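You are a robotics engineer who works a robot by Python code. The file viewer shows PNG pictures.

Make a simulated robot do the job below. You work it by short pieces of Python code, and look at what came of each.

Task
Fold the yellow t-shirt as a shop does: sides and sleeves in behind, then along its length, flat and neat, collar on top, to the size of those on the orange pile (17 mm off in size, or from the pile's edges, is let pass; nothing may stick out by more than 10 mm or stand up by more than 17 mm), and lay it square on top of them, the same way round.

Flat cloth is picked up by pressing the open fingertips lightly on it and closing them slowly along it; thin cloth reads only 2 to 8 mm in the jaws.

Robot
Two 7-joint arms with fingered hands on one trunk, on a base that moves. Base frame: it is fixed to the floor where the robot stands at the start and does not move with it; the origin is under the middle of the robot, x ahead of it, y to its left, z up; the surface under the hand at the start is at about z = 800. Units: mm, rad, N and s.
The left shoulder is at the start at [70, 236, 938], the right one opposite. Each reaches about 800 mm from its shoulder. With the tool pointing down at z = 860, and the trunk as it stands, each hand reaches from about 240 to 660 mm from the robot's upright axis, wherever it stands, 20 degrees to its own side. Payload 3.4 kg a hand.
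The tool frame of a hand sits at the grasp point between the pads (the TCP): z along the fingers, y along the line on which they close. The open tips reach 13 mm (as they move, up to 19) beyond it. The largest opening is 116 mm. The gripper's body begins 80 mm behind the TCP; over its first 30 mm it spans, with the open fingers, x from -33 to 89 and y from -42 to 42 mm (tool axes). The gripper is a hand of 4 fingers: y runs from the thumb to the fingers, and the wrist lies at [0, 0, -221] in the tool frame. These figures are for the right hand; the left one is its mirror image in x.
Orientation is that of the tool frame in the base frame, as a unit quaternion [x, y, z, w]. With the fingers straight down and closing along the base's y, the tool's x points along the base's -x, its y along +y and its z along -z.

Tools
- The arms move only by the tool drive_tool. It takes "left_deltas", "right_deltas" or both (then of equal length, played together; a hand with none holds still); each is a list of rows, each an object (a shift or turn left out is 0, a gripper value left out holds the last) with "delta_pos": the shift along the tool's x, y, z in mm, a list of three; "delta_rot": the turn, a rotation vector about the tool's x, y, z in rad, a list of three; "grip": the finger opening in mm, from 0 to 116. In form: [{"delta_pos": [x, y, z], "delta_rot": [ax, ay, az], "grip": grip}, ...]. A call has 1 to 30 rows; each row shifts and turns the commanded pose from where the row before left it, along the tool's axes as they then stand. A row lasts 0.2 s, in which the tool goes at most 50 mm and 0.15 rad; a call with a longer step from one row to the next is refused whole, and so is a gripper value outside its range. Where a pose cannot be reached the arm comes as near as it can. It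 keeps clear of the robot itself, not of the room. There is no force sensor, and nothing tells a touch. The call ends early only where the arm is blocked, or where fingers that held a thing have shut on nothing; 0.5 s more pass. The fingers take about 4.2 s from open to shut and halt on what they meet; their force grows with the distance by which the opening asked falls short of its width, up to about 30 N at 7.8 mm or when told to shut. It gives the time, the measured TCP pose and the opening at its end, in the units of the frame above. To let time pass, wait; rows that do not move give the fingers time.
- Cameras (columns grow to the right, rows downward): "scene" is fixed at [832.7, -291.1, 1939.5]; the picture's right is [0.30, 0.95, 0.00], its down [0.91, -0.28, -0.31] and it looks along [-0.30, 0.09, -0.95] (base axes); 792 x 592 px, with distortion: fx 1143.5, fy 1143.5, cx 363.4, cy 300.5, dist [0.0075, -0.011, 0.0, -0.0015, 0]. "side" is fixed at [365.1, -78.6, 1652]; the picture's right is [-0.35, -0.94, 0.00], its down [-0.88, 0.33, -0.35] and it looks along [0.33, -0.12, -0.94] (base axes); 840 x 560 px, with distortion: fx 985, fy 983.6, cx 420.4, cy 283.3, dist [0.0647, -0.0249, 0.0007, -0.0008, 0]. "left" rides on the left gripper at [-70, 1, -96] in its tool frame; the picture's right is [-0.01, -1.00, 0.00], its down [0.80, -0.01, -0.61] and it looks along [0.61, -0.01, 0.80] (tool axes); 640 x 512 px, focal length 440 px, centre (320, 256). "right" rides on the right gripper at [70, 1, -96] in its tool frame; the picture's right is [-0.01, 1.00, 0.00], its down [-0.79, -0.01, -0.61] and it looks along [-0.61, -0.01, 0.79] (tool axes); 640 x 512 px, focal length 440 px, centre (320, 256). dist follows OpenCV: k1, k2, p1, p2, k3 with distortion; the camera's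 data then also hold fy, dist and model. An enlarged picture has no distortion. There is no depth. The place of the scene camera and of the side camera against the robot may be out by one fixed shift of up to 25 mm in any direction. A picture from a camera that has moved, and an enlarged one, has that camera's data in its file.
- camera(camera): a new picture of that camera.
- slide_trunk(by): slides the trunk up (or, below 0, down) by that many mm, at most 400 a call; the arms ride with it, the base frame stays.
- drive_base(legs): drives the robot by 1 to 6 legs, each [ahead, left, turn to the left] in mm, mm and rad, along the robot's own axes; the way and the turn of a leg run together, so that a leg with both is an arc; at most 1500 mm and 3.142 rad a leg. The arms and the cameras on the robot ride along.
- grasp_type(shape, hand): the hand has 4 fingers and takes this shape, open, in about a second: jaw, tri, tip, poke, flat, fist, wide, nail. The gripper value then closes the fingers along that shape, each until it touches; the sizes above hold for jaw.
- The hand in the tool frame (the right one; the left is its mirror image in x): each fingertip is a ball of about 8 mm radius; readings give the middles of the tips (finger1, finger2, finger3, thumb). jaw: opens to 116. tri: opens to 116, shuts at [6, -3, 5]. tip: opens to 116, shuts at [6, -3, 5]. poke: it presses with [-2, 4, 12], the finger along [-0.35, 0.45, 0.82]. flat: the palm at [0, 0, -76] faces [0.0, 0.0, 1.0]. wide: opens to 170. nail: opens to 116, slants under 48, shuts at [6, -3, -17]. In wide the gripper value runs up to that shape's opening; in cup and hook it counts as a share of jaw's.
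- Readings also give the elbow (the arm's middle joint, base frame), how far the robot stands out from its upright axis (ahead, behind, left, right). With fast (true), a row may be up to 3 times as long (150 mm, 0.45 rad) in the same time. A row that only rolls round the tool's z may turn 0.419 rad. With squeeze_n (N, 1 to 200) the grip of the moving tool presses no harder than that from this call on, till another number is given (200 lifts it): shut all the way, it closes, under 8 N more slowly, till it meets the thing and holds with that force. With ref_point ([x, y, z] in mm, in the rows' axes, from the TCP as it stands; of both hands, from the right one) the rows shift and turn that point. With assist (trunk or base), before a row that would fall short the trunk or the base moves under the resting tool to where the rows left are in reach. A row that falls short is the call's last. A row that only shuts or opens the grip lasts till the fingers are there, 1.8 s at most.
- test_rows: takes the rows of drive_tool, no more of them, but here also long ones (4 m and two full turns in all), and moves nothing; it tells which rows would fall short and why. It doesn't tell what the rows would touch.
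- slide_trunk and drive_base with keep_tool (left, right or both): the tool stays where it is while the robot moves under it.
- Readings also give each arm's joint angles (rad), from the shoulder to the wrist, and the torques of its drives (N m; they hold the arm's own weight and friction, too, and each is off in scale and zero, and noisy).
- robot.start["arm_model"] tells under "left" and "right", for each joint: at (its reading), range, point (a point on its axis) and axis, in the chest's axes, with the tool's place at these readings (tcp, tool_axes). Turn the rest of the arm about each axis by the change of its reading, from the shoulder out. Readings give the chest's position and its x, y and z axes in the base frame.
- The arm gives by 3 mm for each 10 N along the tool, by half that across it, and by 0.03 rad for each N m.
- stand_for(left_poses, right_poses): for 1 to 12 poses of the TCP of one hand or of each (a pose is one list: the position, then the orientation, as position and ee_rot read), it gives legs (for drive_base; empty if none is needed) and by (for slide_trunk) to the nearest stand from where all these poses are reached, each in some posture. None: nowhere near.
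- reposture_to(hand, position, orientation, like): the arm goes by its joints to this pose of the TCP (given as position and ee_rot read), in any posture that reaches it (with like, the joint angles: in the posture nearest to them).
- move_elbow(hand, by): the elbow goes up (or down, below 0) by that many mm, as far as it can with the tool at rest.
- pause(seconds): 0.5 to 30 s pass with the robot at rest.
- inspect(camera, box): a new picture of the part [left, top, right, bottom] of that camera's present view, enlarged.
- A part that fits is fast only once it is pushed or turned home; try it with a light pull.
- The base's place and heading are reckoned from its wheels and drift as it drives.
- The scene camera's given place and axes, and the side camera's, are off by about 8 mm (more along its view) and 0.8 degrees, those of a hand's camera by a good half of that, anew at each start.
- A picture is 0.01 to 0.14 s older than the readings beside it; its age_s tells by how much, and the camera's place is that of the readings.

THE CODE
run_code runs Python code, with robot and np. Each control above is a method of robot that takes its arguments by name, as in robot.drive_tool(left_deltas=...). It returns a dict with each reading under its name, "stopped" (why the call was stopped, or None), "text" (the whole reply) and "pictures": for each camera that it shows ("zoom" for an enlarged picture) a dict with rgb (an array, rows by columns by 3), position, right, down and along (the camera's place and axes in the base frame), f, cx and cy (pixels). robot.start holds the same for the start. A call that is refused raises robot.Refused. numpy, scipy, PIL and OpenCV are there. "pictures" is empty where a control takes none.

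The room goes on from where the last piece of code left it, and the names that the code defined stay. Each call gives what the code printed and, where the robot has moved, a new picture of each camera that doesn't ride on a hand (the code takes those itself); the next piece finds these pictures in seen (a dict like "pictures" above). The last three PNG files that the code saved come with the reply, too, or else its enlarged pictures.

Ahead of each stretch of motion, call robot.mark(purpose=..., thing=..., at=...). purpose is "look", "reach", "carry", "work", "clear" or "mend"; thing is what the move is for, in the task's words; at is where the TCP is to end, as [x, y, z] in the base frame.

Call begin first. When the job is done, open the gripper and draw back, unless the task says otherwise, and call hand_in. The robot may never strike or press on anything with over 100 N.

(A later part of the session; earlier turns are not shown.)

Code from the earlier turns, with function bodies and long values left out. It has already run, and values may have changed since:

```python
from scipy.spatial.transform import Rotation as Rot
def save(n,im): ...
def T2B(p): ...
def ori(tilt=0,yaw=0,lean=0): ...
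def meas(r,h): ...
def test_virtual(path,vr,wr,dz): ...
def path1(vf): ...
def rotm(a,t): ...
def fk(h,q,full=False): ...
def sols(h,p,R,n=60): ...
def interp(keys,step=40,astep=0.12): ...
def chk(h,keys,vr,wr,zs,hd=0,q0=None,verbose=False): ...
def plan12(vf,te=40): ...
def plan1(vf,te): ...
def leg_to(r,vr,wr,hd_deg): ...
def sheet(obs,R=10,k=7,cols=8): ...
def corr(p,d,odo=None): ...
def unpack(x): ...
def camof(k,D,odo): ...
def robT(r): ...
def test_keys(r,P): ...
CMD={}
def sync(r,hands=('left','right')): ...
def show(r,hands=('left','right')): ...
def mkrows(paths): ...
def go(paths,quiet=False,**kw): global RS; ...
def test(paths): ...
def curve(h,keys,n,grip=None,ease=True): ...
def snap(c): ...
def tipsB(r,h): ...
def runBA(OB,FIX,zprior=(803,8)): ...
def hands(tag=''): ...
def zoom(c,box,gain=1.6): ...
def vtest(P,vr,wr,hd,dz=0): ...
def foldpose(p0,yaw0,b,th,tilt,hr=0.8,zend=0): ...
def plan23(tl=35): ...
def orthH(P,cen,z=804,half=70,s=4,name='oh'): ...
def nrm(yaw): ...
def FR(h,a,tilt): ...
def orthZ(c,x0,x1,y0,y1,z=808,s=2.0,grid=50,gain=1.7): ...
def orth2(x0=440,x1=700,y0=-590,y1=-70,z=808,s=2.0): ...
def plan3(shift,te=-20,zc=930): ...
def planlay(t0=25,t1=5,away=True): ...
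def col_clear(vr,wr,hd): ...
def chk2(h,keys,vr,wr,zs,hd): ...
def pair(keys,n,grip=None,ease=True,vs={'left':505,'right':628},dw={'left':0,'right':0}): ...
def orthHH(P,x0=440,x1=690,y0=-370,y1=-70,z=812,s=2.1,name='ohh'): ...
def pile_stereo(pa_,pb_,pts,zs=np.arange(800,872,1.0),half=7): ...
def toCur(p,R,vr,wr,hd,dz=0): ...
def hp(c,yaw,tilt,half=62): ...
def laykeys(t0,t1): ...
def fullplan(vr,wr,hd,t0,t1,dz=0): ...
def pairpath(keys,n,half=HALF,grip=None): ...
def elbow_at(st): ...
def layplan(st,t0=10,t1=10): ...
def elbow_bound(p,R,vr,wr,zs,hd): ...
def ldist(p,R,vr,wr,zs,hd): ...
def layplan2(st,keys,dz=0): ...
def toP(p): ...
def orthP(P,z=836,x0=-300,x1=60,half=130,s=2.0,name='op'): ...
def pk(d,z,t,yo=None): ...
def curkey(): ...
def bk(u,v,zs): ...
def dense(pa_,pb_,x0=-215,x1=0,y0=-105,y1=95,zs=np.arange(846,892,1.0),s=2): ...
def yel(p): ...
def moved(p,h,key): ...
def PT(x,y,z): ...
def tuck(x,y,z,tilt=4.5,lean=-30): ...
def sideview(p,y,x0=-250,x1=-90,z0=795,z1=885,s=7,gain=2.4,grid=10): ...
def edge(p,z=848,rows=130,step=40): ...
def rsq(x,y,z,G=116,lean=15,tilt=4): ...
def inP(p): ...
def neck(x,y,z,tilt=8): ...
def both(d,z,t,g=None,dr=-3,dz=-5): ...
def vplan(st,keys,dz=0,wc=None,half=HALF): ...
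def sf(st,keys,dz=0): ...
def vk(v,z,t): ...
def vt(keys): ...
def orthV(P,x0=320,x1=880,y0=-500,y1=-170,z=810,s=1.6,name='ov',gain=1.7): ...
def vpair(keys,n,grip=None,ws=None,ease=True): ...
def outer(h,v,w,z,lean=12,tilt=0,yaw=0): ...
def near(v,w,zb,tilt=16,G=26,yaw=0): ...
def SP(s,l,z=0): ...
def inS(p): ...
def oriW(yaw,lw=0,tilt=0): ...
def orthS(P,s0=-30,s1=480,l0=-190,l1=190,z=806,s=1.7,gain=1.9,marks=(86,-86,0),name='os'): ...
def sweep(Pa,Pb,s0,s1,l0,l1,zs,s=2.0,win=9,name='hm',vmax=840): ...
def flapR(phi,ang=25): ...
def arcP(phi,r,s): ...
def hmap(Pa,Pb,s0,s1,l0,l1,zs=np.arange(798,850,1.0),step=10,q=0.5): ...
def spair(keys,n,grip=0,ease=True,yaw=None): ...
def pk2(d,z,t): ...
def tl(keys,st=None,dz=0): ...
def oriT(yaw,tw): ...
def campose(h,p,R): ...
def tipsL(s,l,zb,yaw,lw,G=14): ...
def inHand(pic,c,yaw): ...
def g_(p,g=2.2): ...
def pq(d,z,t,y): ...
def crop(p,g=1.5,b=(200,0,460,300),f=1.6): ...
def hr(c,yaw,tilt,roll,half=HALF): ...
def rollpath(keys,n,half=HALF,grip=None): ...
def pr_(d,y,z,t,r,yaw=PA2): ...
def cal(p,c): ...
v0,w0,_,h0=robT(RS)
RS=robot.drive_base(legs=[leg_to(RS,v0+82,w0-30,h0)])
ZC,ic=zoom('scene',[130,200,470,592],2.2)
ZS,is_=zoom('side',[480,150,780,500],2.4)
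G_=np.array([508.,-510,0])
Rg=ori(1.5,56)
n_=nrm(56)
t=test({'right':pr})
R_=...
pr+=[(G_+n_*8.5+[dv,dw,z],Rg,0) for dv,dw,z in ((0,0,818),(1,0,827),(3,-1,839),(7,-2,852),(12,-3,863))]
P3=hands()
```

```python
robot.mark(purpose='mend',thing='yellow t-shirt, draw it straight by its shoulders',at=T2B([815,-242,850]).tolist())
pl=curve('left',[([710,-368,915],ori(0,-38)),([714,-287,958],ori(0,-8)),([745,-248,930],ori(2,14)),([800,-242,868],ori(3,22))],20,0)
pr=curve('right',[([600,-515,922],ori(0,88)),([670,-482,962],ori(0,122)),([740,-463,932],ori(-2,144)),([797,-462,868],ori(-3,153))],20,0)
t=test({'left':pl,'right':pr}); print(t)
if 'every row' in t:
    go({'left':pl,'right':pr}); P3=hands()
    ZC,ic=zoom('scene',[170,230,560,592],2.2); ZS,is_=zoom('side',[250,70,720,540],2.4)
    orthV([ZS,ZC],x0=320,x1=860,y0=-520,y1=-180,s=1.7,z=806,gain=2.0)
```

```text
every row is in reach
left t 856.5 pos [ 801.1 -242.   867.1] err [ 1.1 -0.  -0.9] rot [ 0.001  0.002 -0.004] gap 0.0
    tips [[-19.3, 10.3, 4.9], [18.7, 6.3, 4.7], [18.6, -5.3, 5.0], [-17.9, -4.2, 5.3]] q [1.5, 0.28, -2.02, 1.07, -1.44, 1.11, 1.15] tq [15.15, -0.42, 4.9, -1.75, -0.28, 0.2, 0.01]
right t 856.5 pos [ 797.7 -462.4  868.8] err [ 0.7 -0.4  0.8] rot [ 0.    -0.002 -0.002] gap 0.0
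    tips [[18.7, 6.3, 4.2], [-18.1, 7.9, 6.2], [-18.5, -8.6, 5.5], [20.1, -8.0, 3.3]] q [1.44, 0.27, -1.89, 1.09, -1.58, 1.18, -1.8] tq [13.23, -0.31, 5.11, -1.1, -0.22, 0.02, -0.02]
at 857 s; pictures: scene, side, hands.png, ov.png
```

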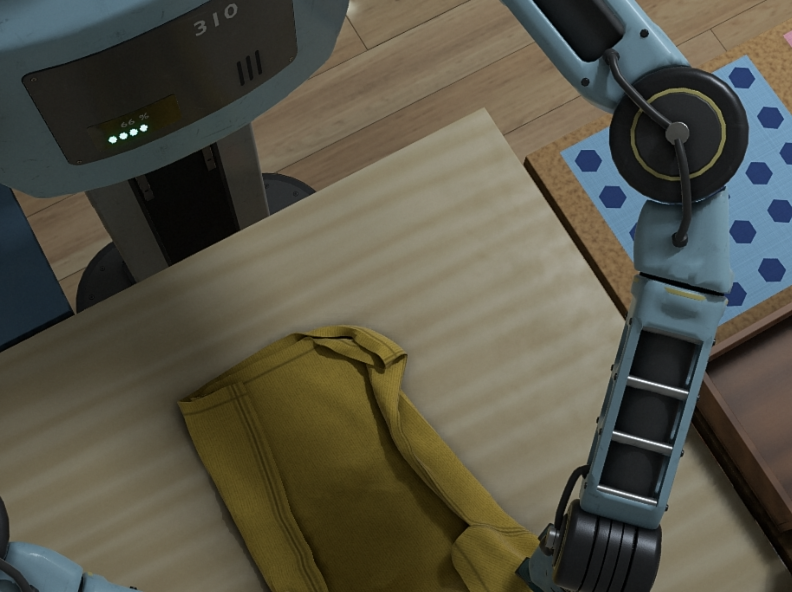

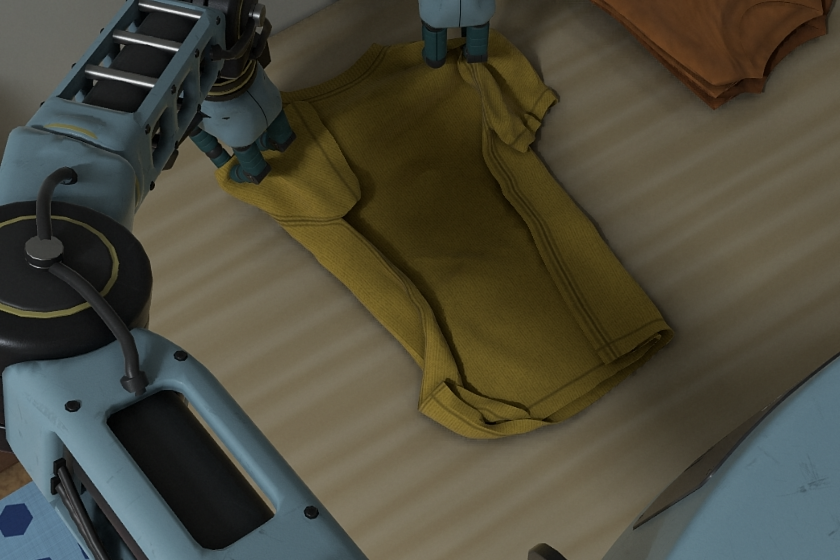

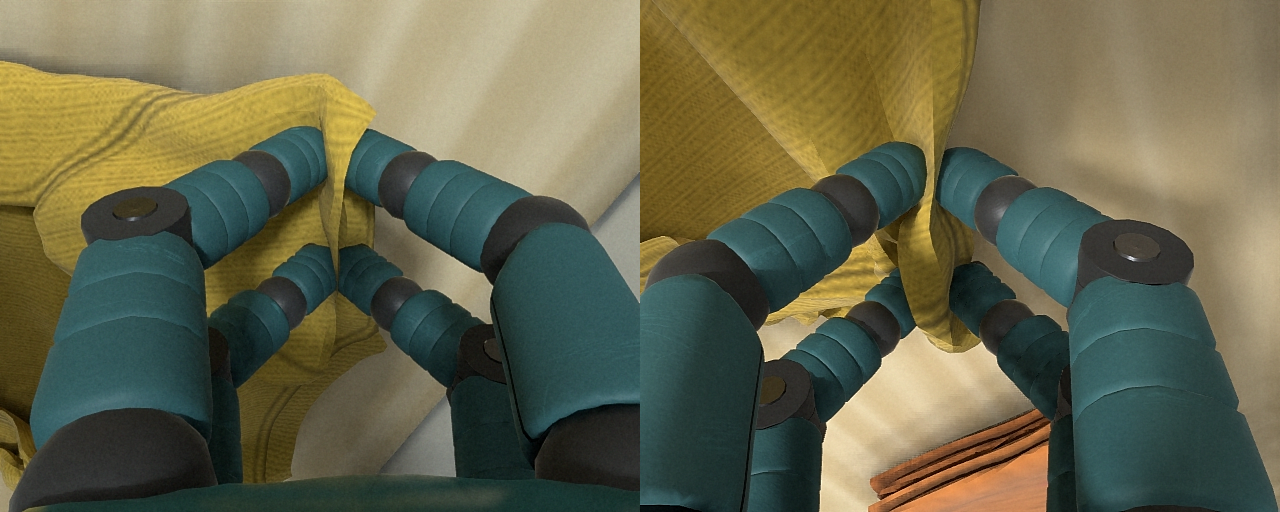

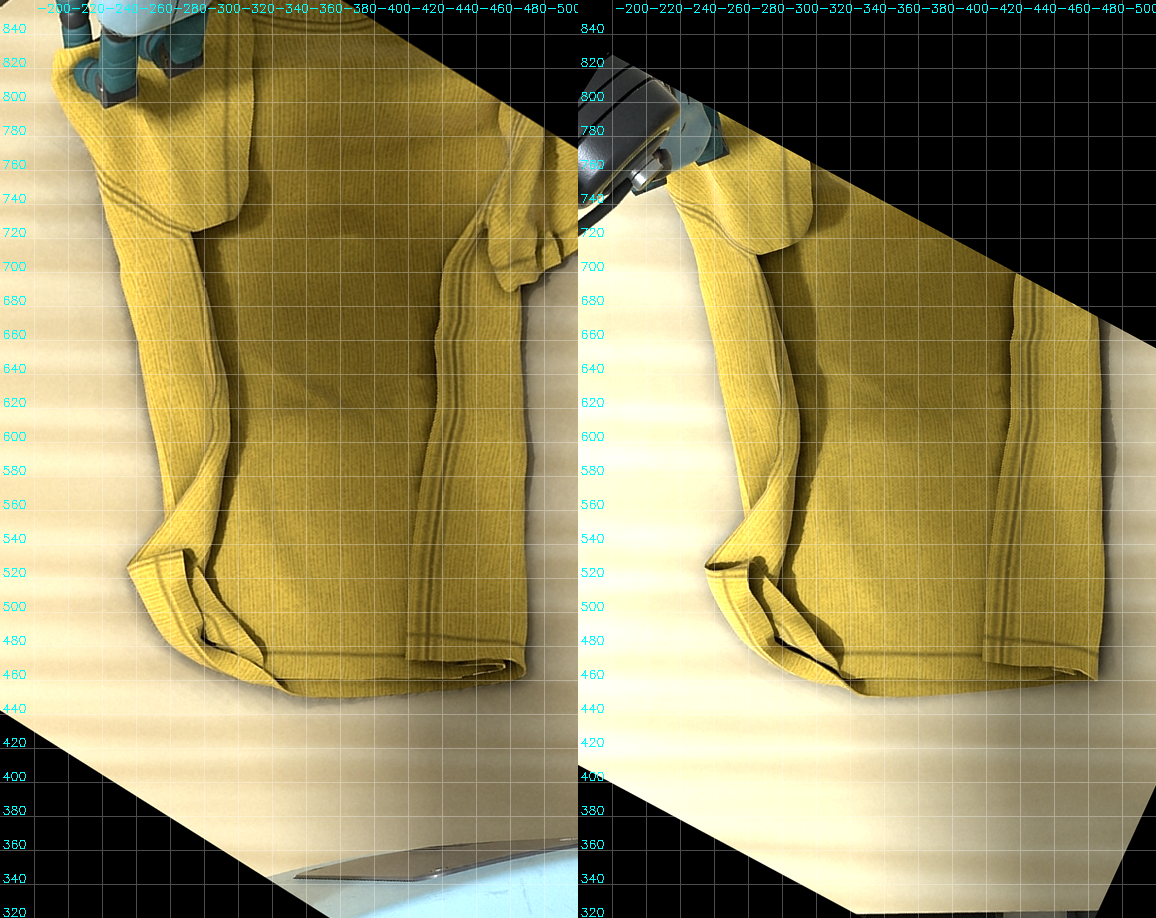

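```python
robot.mark(purpose='mend',thing='yellow t-shirt, lay its shoulders down and go to its hem corners',at=T2B([560,-200,890]).tolist())
pl=curve('left',[([815,-240,843],ori(5,23)),([820,-239,829],ori(6,23))],6,0)
pr=curve('right',[([812,-463,844],ori(-5,154)),([817,-464,830],ori(-6,154))],6,0)
nl=nrm(23); nr=nrm(-26)
for d,z in ((0,828),(2,828),(4.5,828),(7,828),(9.5,828.5),(12,829),(14,831),(15,837),(14,848),(10,862)):
    pl.append((np.array([820,-239,z])+nl*d,ori(6,23),36)); pr.append((np.array([817,-464,z+1])+nr*d,ori(-6,154),36))
t=test({'left':pl,'right':pr}); print(t)
if 'every row' in t:
    go({'left':pl,'right':pr},quiet=True)
    pl=curve('left',[([770,-205,892],ori(4,22)),([640,-175,895],ori(0,20)),([560,-170,890],ori(0,20))],20,26)
    pr=curve('right',[([765,-510,894],ori(-3,138)),([630,-555,897],ori(0,108)),([520,-565,890],ori(0,92))],20,26)
    t=test({'left':pl,'right':pr}); print(t)
    if 'every row' in t: go({'left':pl,'right':pr})
    ZC,ic=zoom('scene',[150,290,560,592],2.2); ZS,is_=zoom('side',[200,20,720,470],2.4)
    orthV([ZS,ZC],x0=420,x1=930,y0=-570,y1=-190,s=1.7,z=806,gain=2.0)
```

```text
every row is in reach
every row is in reach
left t 864.6 pos [ 561.1 -169.9  889.1] err [ 1.1  0.1 -0.9] rot [ 0.002 -0.001 -0.002] gap 25.9
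    tips [[-19.2, 20.8, 4.8], [18.9, 21.4, 4.9], [19.1, -20.7, 5.0], [-18.2, -20.9, 3.6]] q [1.67, 1.0, -2.18, 2.27, -1.89, 1.14, 1.66] tq [9.05, -1.34, 4.59, 1.07, 0.04, 0.07, -0.01]
right t 864.6 pos [ 520.4 -565.9  890.2] err [ 0.4 -0.9  0.2] rot [-0.002 -0.004  0.001] gap 26.1
    tips [[19.3, 21.5, 4.5], [-19.0, 21.4, 5.3], [-18.3, -20.9, 3.7], [18.2, -21.3, 5.0]] q [1.58, 1.12, -2.15, 2.44, -2.03, 1.21, -0.18] tq [6.04, 0.15, 4.43, 1.69, -0.09, -0.08, 0.1]
at 865 s; pictures: scene, side, ov.png
```

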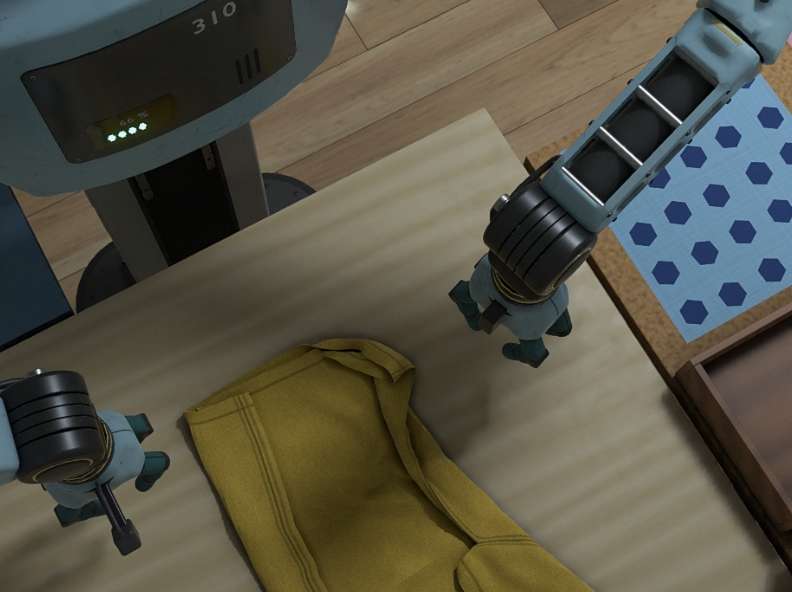

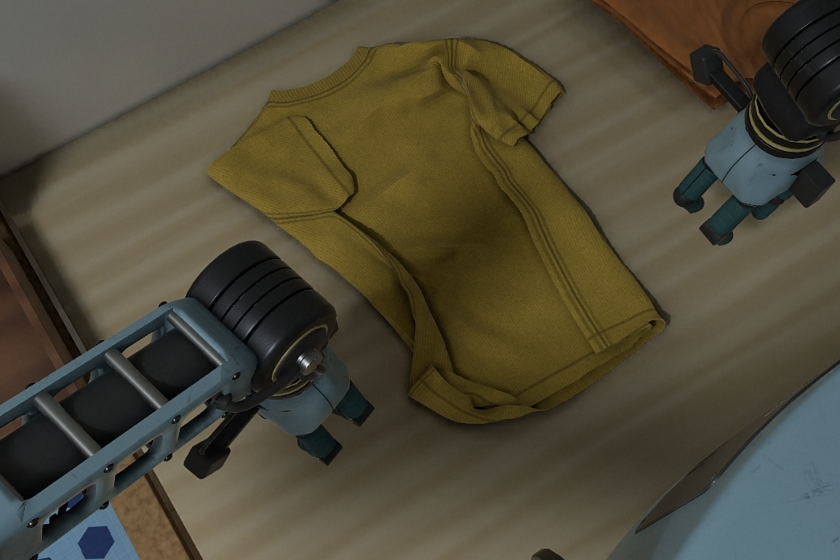

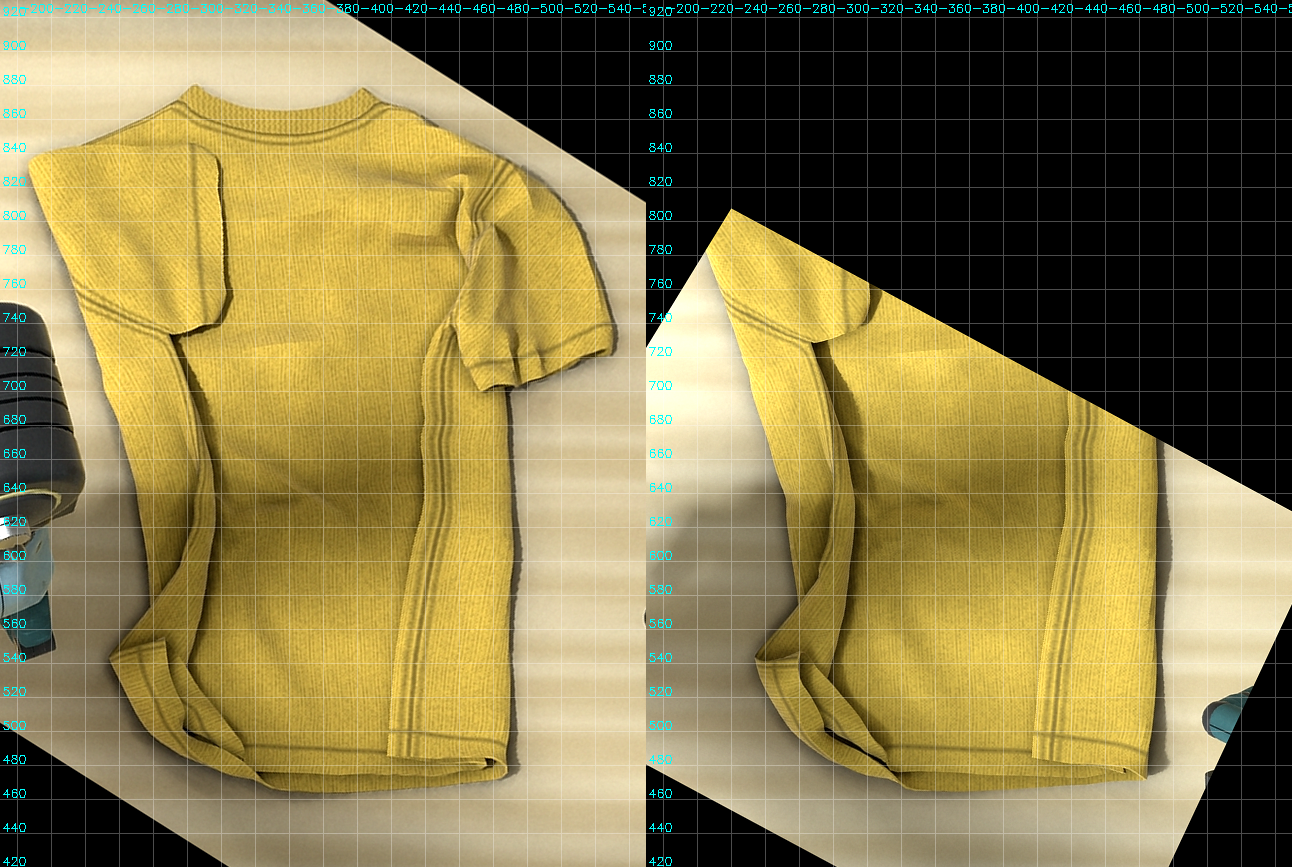

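```python
Z1,i1=zoom('side',[200,20,580,270],2.6); save('z1',i1)
Z2,i2=zoom('scene',[260,440,520,592],2.8); save('z2',i2)
C0=np.array([880.,-354.5,0]); AX=2.0; ea=nrm(AX); el=nrm(AX+90)
hmap(ZS,ZC,120,420,-130,121,zs=np.arange(798,850,1.0),step=10)
```

```text
121  111  101   91   81   71   61   51   41   31   21   11    1   -9  -19  -29  -39  -49  -59  -69  -79  -89  -99 -109 -119 -129
 120    6   15   16   17   16   11   14   14   10    .    .    .    .    .    .    .    .    .    .    .    .    .    .    .    .    .
 130    .   14   15   16   17   14   15   15    5    3    .    .    .    .    .    .    .    .    .    .    .    .    .    .    .    .
 140    6   14   15   15   16   16   16   16    7    3    .    .    .    .    .    .    .    .    .    .    .    .    .    .    .    .
 150    7    8   14   15   16   16   16   16    .    .    .    .    .    .    .    .    .    .    .    .    .    .    .    .    .    .
 160    7    7    .   15   16   16   16    6    9    9   11    .    .    .    .    .    .    .    .    .    .    .    .    .    .    .
 170    5    5    5    .   18   17   16    5    7    8    .    .    .    .    .    .    .    .    .    .    .    .    .    .    .    .
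 180    5    6    7    .   20   19   16    .    4    7    .    4    3    3    3    3    .    .    .    .    .    .    .    .    .    .
 190    7    8    9    .   20   21    .    .    3    4    4    3    3    4    4    3    3    3    .    .    .    .    .    .    .    .
 200    5    9    9    8   20   22    .   16    3    3    4    4    .    6    5    3    3    3    3    9    9    .    .    .    .    .
 210    .    7    8    7   20   21    .   16    .    .    5    5    6    6    6    5    4    3    3    9    9    9    .    .    .    .
 220    4    7    8    8    .   22    .   18    .    9    8    6    4    5    5    5    .    4    3   11   11   11   11    .    .    3
 230    1    0    7    7    .   22    .   19   19    4    .    .    .    4    4    5    5    4    .   12   12   12   12   12    4    4
 240   -2    0    3    3    3   26   25   17   17    4    4    6   10    9    6    .    5    6    .   14   14   13   13    .    5    5
 250   -1    5    5    5    5   26   26   18   18   11    .    7    8    .    8    9    8    7    7   13   13   13   14    .    6    6
 260    0   -1    7    7    8   26   26   20   20   12   12   13   14   15    .    9    8    7    6    9   11   11   14    .    8    8
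 270    .    .    8    8    9   26   23   19   19   12    .    .    .    .   11    .    7    5    6    7    9   10    .    .   10   10
 280   -2    .    8    8    8   23   17   17   17    .    4    4    5    .    .    7    6    4    5    7    8    9   14   16   12   12
 290   -2   -2    6    5    6   21   15   15   13    .    5    5    4    4    4    5    5    4    5    7    8    8   12   15   10   10
 300    .    .    3    3    3   14   14   14   11    9    5    5    5    5    4    4    4    5    6    7    8    8   11   14    8    7
 310    .    5    5    5    4   15   14   13   10   10    5    5    5    5    5    4    4    4    6    7    8    8   11   13    7    6
 320   -2   16    8   23    .   14   14   14    9   10    8    5    5    5    4    4    4    5    6    8    8    9   10    .    6    5
 330    9    .   24   29   31   13   13   12    6   10   10    6    5    5    4    4    5    5    7    8    8    9   10    .    4    3
 340    9   10    .   30   31    .   16    6    5    8    9    8    5    4    4    4    5    5    8    8    9   10   10    .    3    2
 350   11   11   11   27   25   46   15   13    6    7    8    8    6    5    5    5    5    6    9    9    9    9   10    .    4    3
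 360   10   11   10   41   22   20   14   13   13    6    6    8    7    6    5    5    5    6    9    9    9    9   10    9    6    4
 370    4    9    9    8    .    .   10   14   15    5    5    6    7    6    5    5    5    7    9    9    9   10   11   11    8    4
 380    4    6    8    8    9   10   10   12   16    .    6    6    6    6    5    5    5    9   10   11   11   11   12   13   11    3
 390   24    .    7    8    9   10   11   12   14    .    7    6    6    7    6    6    6    8   12   12   11   11   13   15   14    2
 400   39   38    .    9    9   10   11   12   14    .    6    5    5    6    6    7    7    8   11   12   14   16   20    .   14    2
 410   38   38   38    .    1    .   11   10    9    .    .    5    5    5    5    8    8    8    9    9    9   11   20    .    .    0
at 865 s; pictures: z1.png, z2.png
```

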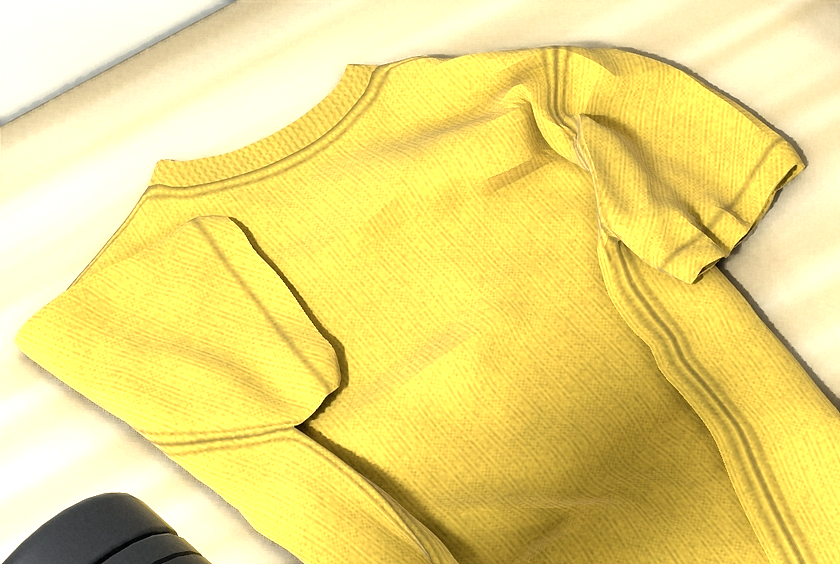

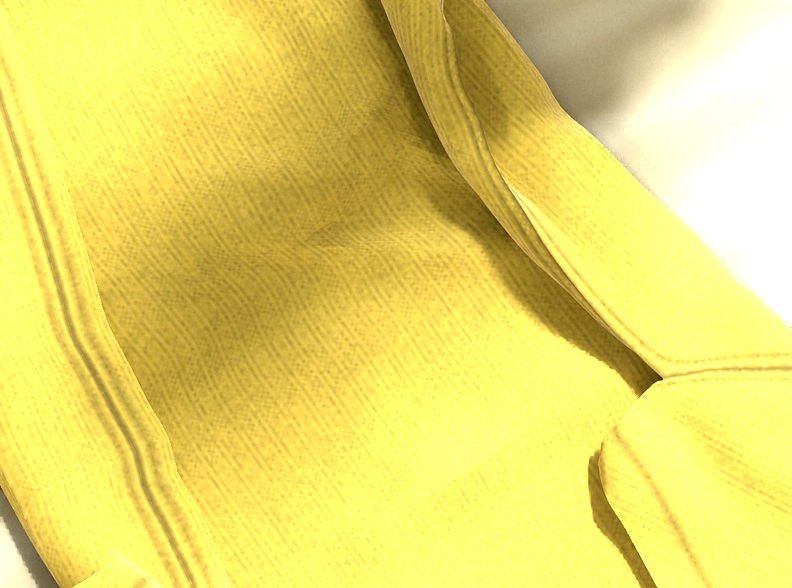

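```python
robot.mark(purpose='mend',thing='yellow t-shirt, pin it at the collar and draw the pleat out by the hem',at=T2B([440,-383,814]).tolist())
PINR=np.array([843.,-396,0]); HEM=np.array([499.,-378,0])
pr=curve('right',[([660,-500,892],ori(0,92)),(PINR+[-25,-15,868],ori(0,94)),(PINR+[0,0,835],ori(0,95)),(PINR+[0,0,814.2],ori(0,95))],20,36)
pl=curve('left',[([535,-260,895],ori(0,50)),(HEM+[4,14,868],ori(0,88)),(HEM+[0,0,838],ori(0,95)),(HEM+[0,0,814.2],ori(0,95))],20,30)
t=test({'left':pl+[(HEM+[-58,-5,814],ori(0,95))],'right':pr+pr[-1:]}); print(t)
if 'every row' in t:
    go({'left':pl,'right':pr}); P3=hands()
```

```text
right hand would fall short: row 16, 17, 18, 19, 20, 21 (row 16: the arm is stretched; short by 4.0 mm and 0.0 rad; the last pose is in reach with the trunk moved by -150.0 mm; with assist the robot looks for a place from which the rows are in reach)
at 865 s; pictures: scene, side
```

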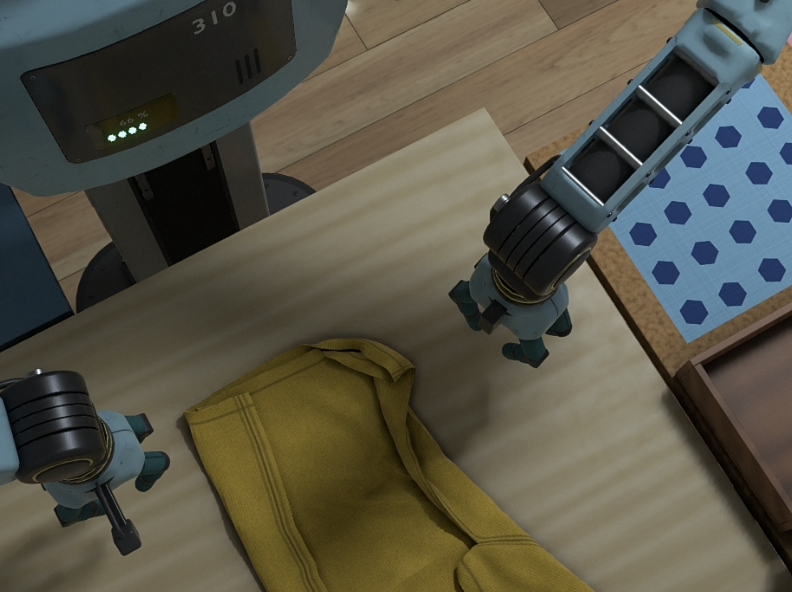

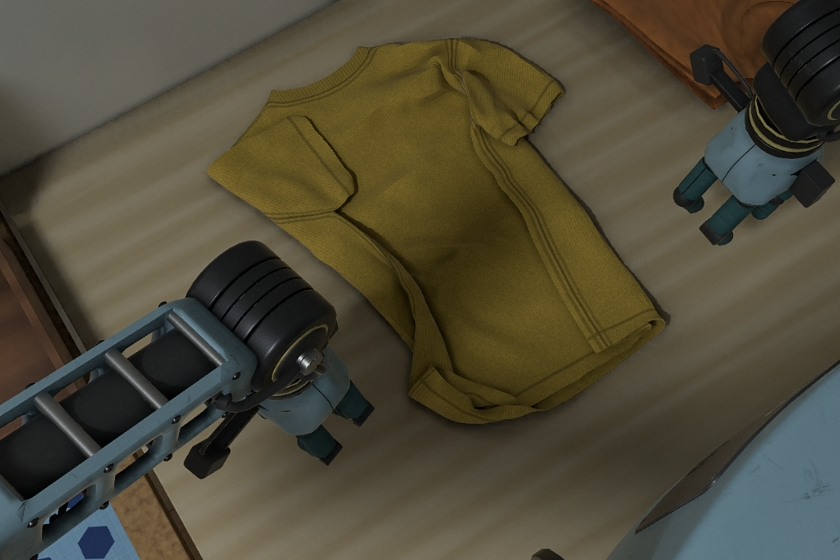

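```python
def fwd(a,yaw): return Rot.from_euler('y',-a,degrees=True).as_matrix()@ori(0,yaw)
def lowtips(v,w,zb,R,G):
    T=np.array([R@[x,y,5] for x in (19,-19) for y in (G/2+8,-G/2-8)]); lo=T[np.argsort(T[:,2])[:2]].mean(0)
    return (np.array([v,w,zb+8.])-lo,R)
Rp=fwd(13,94); PIN=lowtips(840,-398,801.5,Rp,36); print(PIN[0])
pr=curve('right',[([660,-500,892],fwd(4,92)),(PIN[0]+[-25,-15,52],fwd(12,94)),(PIN[0]+[0,0,20],Rp),PIN],20,36)
t=test({'left':pl+[(HEM+[-58,-5,814],ori(0,95))],'right':pr+pr[-1:]}); print(t)
if 'every row' in t:
    go({'left':pl,'right':pr}); P3=hands()
```

```text
[ 857.343 -396.675  818.636]
every row is in reach
left t 870.8 pos [ 499.7 -377.4  815.6] err [0.7 0.6 1.4] rot [-0.006  0.     0.001] gap 30.7
    tips [[-18.7, 22.9, 4.6], [19.5, 23.1, 4.9], [18.2, -22.8, 6.0], [-17.6, -23.1, 3.6]] q [0.42, 0.27, -1.28, 1.93, -2.65, 1.77, 3.0] tq [4.22, -1.77, 1.45, 3.5, 0.08, -0.01, 0.08]
right t 870.8 pos [ 857.2 -397.3  819.3] err [-0.1 -0.7  0.7] rot [-0.003 -0.002  0.   ] gap 35.8
    tips [[19.4, 25.9, 4.8], [-19.6, 25.8, 3.7], [-18.8, -26.4, 4.0], [17.9, -25.5, 5.3]] q [1.14, -0.3, -0.99, 0.12, -2.44, 1.03, -1.15] tq [12.42, -1.98, 1.2, 2.74, -0.21, -0.29, 0.09]
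at 871 s; pictures: scene, side, hands.png
```

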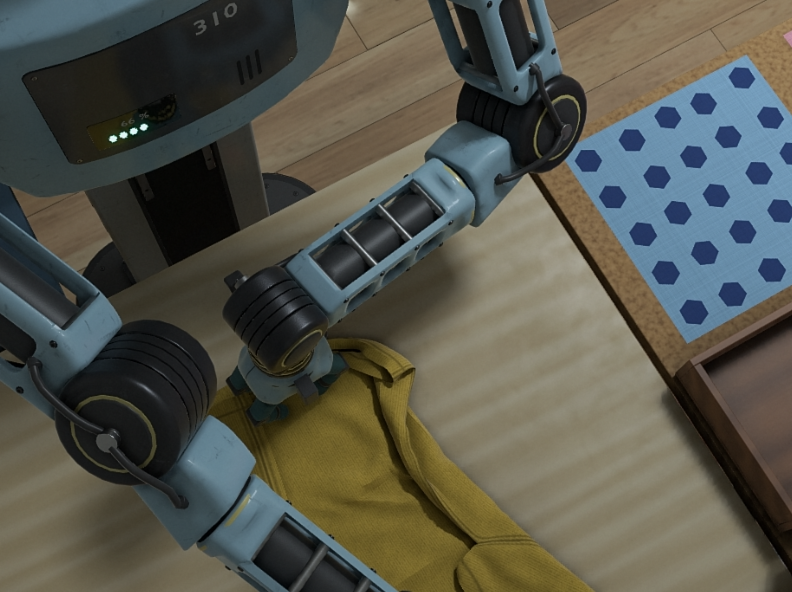

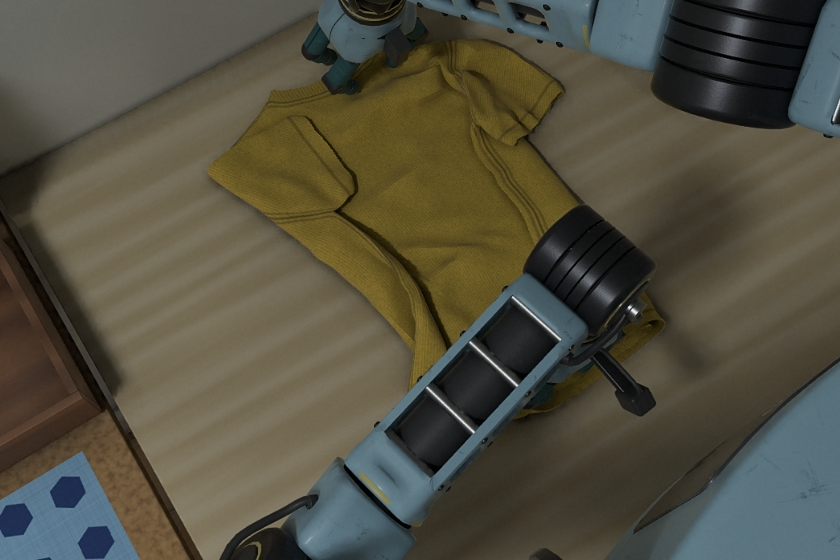

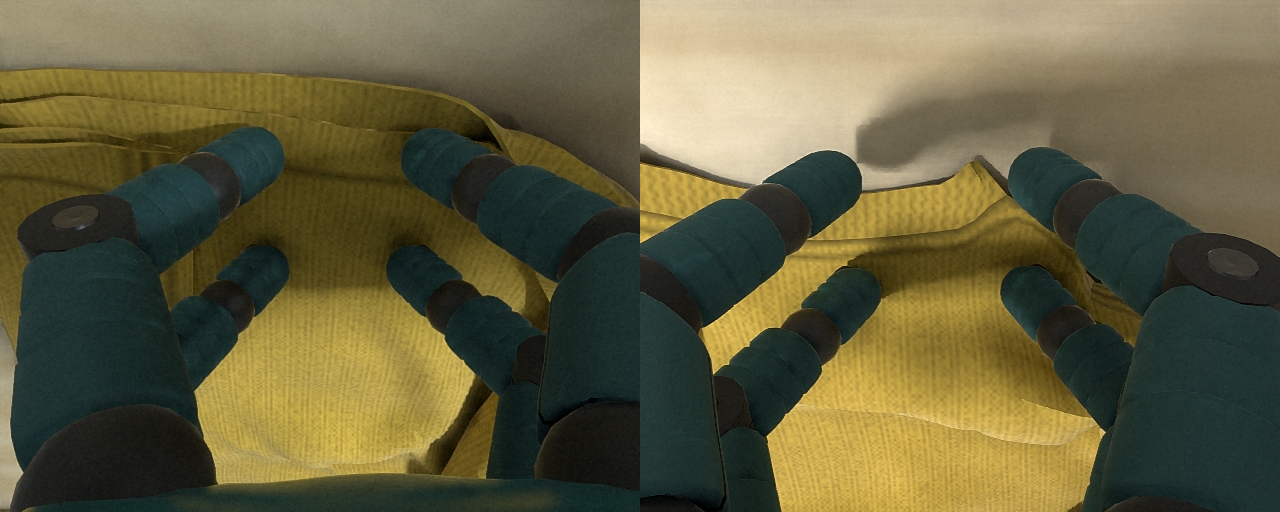

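```python
pl=curve('left',[(HEM+[-50,-5,814.0],ori(0,93))],9,30)
t=test({'left':pl}); print(t)
if 'every row' in t:
    go({'left':pl}); show(RS,['right']); P3=hands()
    ZS,is_=zoom('side',[200,20,720,500],2.4); save('z1',is_)
```

```text
every row is in reach
left t 873.2 pos [ 451.2 -382.1  816. ] err [2.2 0.9 2. ] rot [ 0.  0. -0.] gap 28.5
    tips [[-19.2, 23.9, 4.7], [19.5, 23.1, 4.9], [18.2, -22.8, 6.0], [-17.0, -23.0, 4.5]] q [0.31, 0.26, -1.32, 2.02, -2.77, 1.83, 3.02] tq [1.71, -1.42, 0.55, 2.43, 1.05, 0.11, -0.03]
right t 873.2 pos [ 857.1 -397.5  819.3] err [-0.3 -0.8  0.7] rot [-0.002  0.    -0.   ] gap 35.8
    tips [[19.4, 25.9, 4.8], [-18.8, 26.7, 4.8], [-18.8, -26.4, 4.0], [17.9, -25.5, 5.3]] q [1.15, -0.3, -0.99, 0.11, -2.43, 1.03, -1.15] tq [12.63, -1.94, 0.8, 2.62, -0.17, -0.42, 0.05]
at 873 s; pictures: scene, side, hands.png, z1.png
```

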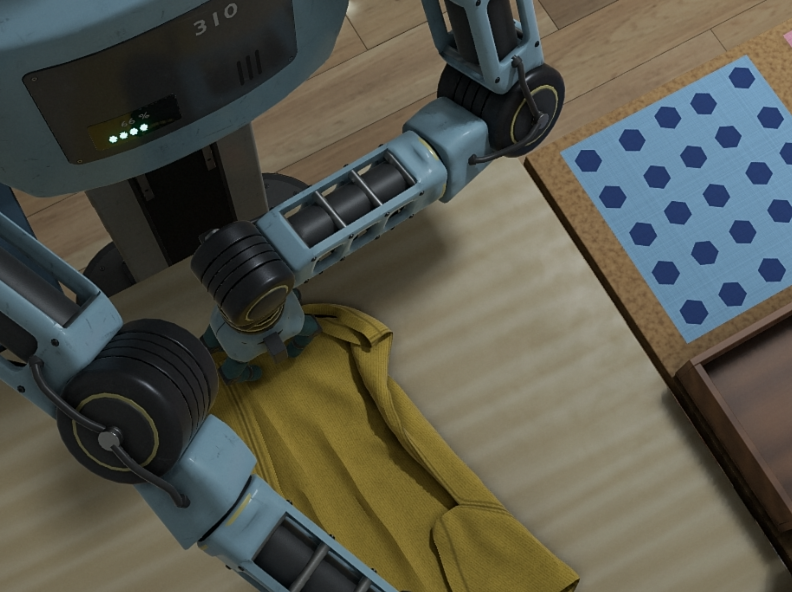

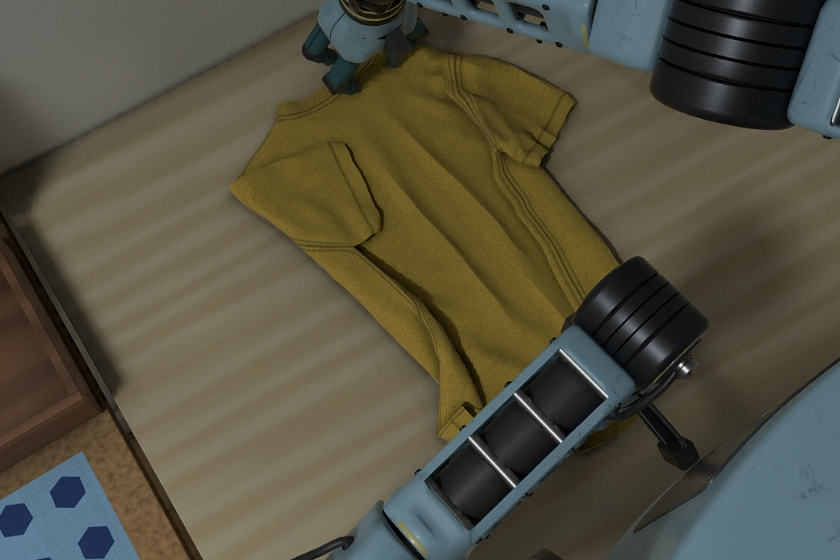

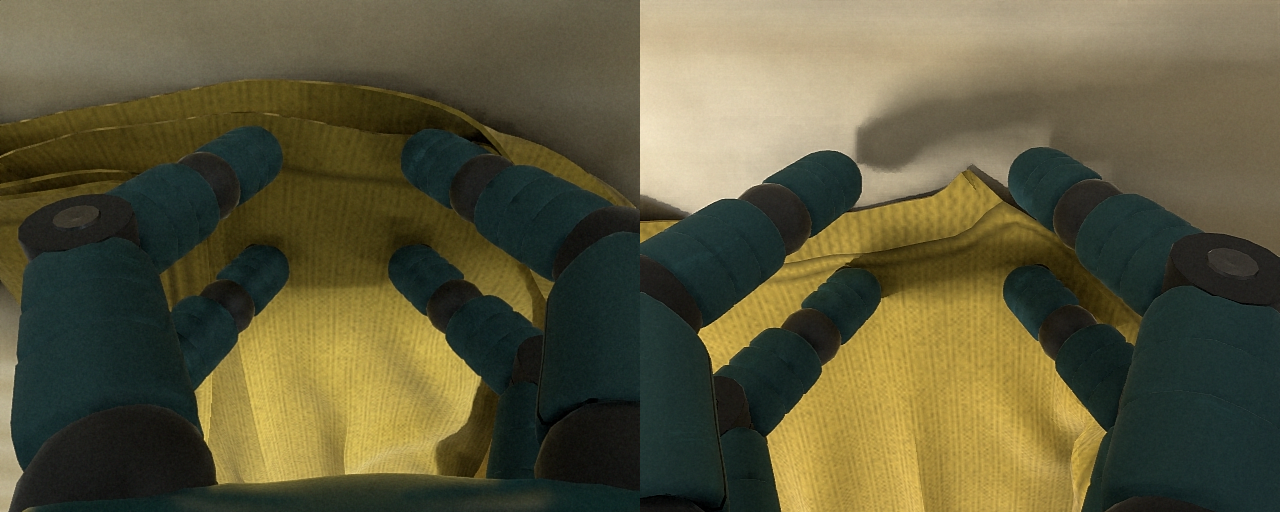

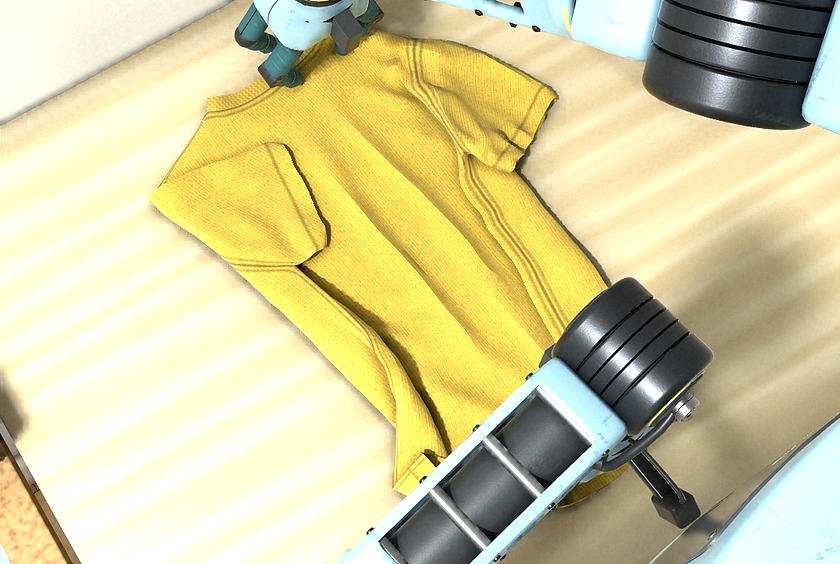

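```python
robot.mark(purpose='mend',thing='yellow t-shirt, slide it nearer by the hem',at=T2B([380,-383,815]).tolist())
pr=curve('right',[(PIN[0]+[-3,0,22],Rp),([790,-430,885],fwd(8,92)),([600,-545,890],ori(0,88))],14,30)
pl=curve('left',[(HEM+[-47,-5,815.0],ori(0,92))],4,30); pl+=pl[-1:]*10
t=test({'left':pl,'right':pr}); print(t)
if 'every row' in t:
    go({'left':pl,'right':pr})
    zc_=CMD['left'][0][2]
    RS=robot.drive_base(legs=[[-72,0,0]]); print(RS['stopped'],robT(RS)); sync(RS); show(RS)
    ZC,ic=zoom('scene',[150,220,560,592],2.2); ZS,is_=zoom('side',[250,70,760,540],2.4)
    orthV([ZS,ZC],x0=320,x1=840,y0=-590,y1=-210,s=1.7,z=806,gain=2.0)
```

```text
right hand would fall short: row 2 (row 2: joint 4 at its end (1 is at the shoulder); short by 13.0 mm and 0.0 rad; another posture of the arm reaches the last pose; with assist the robot looks for a place from which the rows are in reach)
at 873 s; pictures: scene, side
```

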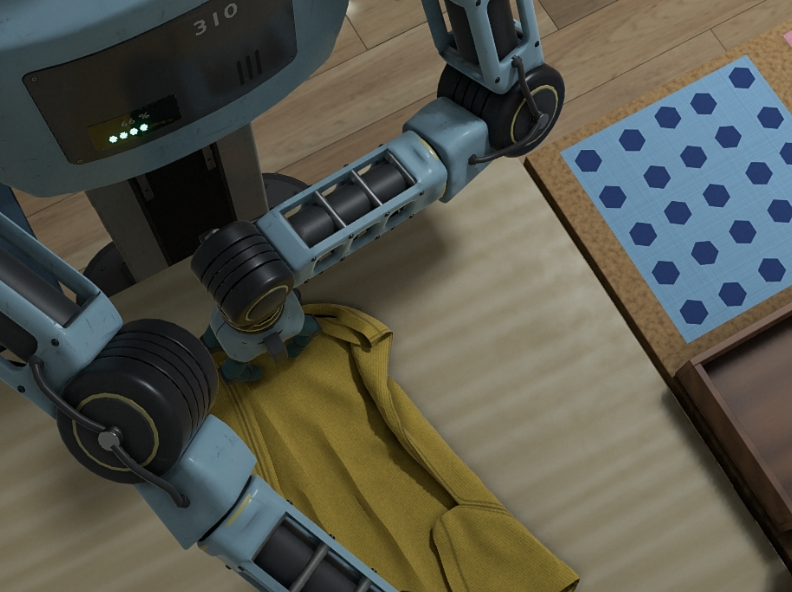

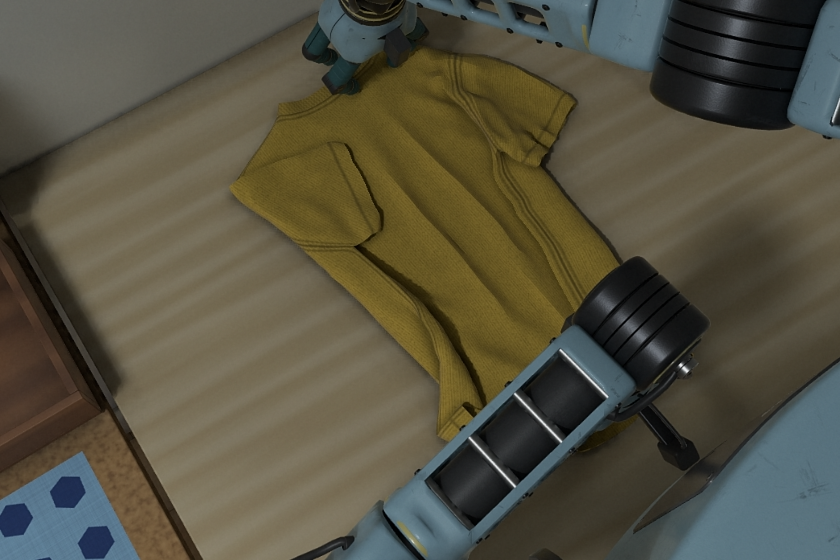

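```python
ok=False
for keys,n in [([(PIN[0]+[-3,0,22],fwd(15,94)),([790,-430,885],fwd(10,92)),([600,-545,890],ori(0,88))],22),([(PIN[0]+[-6,0,14],fwd(14,94)),([820,-410,865],fwd(12,93)),([600,-545,890],ori(0,88))],26)]:
    pr=curve('right',keys,n,30)
    pl=curve('left',[(HEM+[-47,-5,815.0],ori(0,92))],4,30); pl+=pl[-1:]*(n-4)
    t=test({'left':pl,'right':pr}); print(t[:250])
    if 'every row' in t: ok=True; break
if ok:
    go({'left':pl,'right':pr})
    if not RS['stopped']:
        RS=robot.drive_base(legs=[[-72,0,0]]); print(RS['stopped'],robT(RS)); sync(RS); show(RS)
    ZC,ic=zoom('scene',[150,220,560,592],2.2); ZS,is_=zoom('side',[250,70,760,540],2.4)
    orthV([ZS,ZC],x0=320,x1=840,y0=-590,y1=-210,s=1.7,z=806,gain=2.0)
```

```text
every row is in reach
left t 878.9 pos [ 452.5 -383.3  815.7] err [ 0.5 -0.3  0.7] rot [0.    0.004 0.001] gap 14.6
    tips [[-18.5, 13.5, 4.1], [18.7, 13.8, 3.7], [19.3, -13.1, 3.7], [-19.0, -15.3, 3.7]] q [0.32, 0.26, -1.32, 2.01, -2.76, 1.82, 3.0] tq [4.78, -1.93, 2.01, 4.87, -0.04, 0.04, 0.02]
right t 878.9 pos [ 600.6 -545.6  889.2] err [ 0.6 -0.6 -0.8] rot [-0.002 -0.002 -0.002] gap 29.1
    tips [[18.6, 23.4, 5.2], [-18.8, 23.1, 4.6], [-18.8, -23.0, 5.2], [18.6, -23.2, 4.7]] q [0.47, 0.81, -0.83, 2.14, -2.25, 1.77, -0.53] tq [7.37, 2.12, 4.57, 2.6, -0.16, -0.12, 0.05]
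None (np.float64(153.75637868467638), np.float64(-373.5289225933842), 1244.1, np.float64(1.3363955241135907))
left t 880.3 pos [ 377.4 -384.3  815.7] err [0. 0. 0.] rot [0. 0. 0.] gap 13.6
    tips [[-18.5, 13.5, 4.1], [19.2, 12.9, 4.3], [19.3, -13.1, 3.7], [-18.5, -15.2, 3.5]] q [0.32, 0.26, -1.32, 2.01, -2.76, 1.82, 3.0] tq [5.02, -1.81, 2.09, 4.51, 0.39, 0.05, -0.02]
right t 880.3 pos [ 525.  -546.7  890.2] err [0. 0. 0.] rot [0. 0. 0.] gap 29.1
    tips [[18.6, 23.4, 5.2], [-18.8, 23.1, 4.6], [-18.8, -23.0, 5.2], [18.6, -23.2, 4.7]] q [0.47, 0.81, -0.83, 2.15, -2.25, 1.77, -0.53] tq [7.3, 2.16, 4.63, 2.67, -0.08, -0.17, 0.04]
at 880 s; pictures: scene, side, ov.png
```

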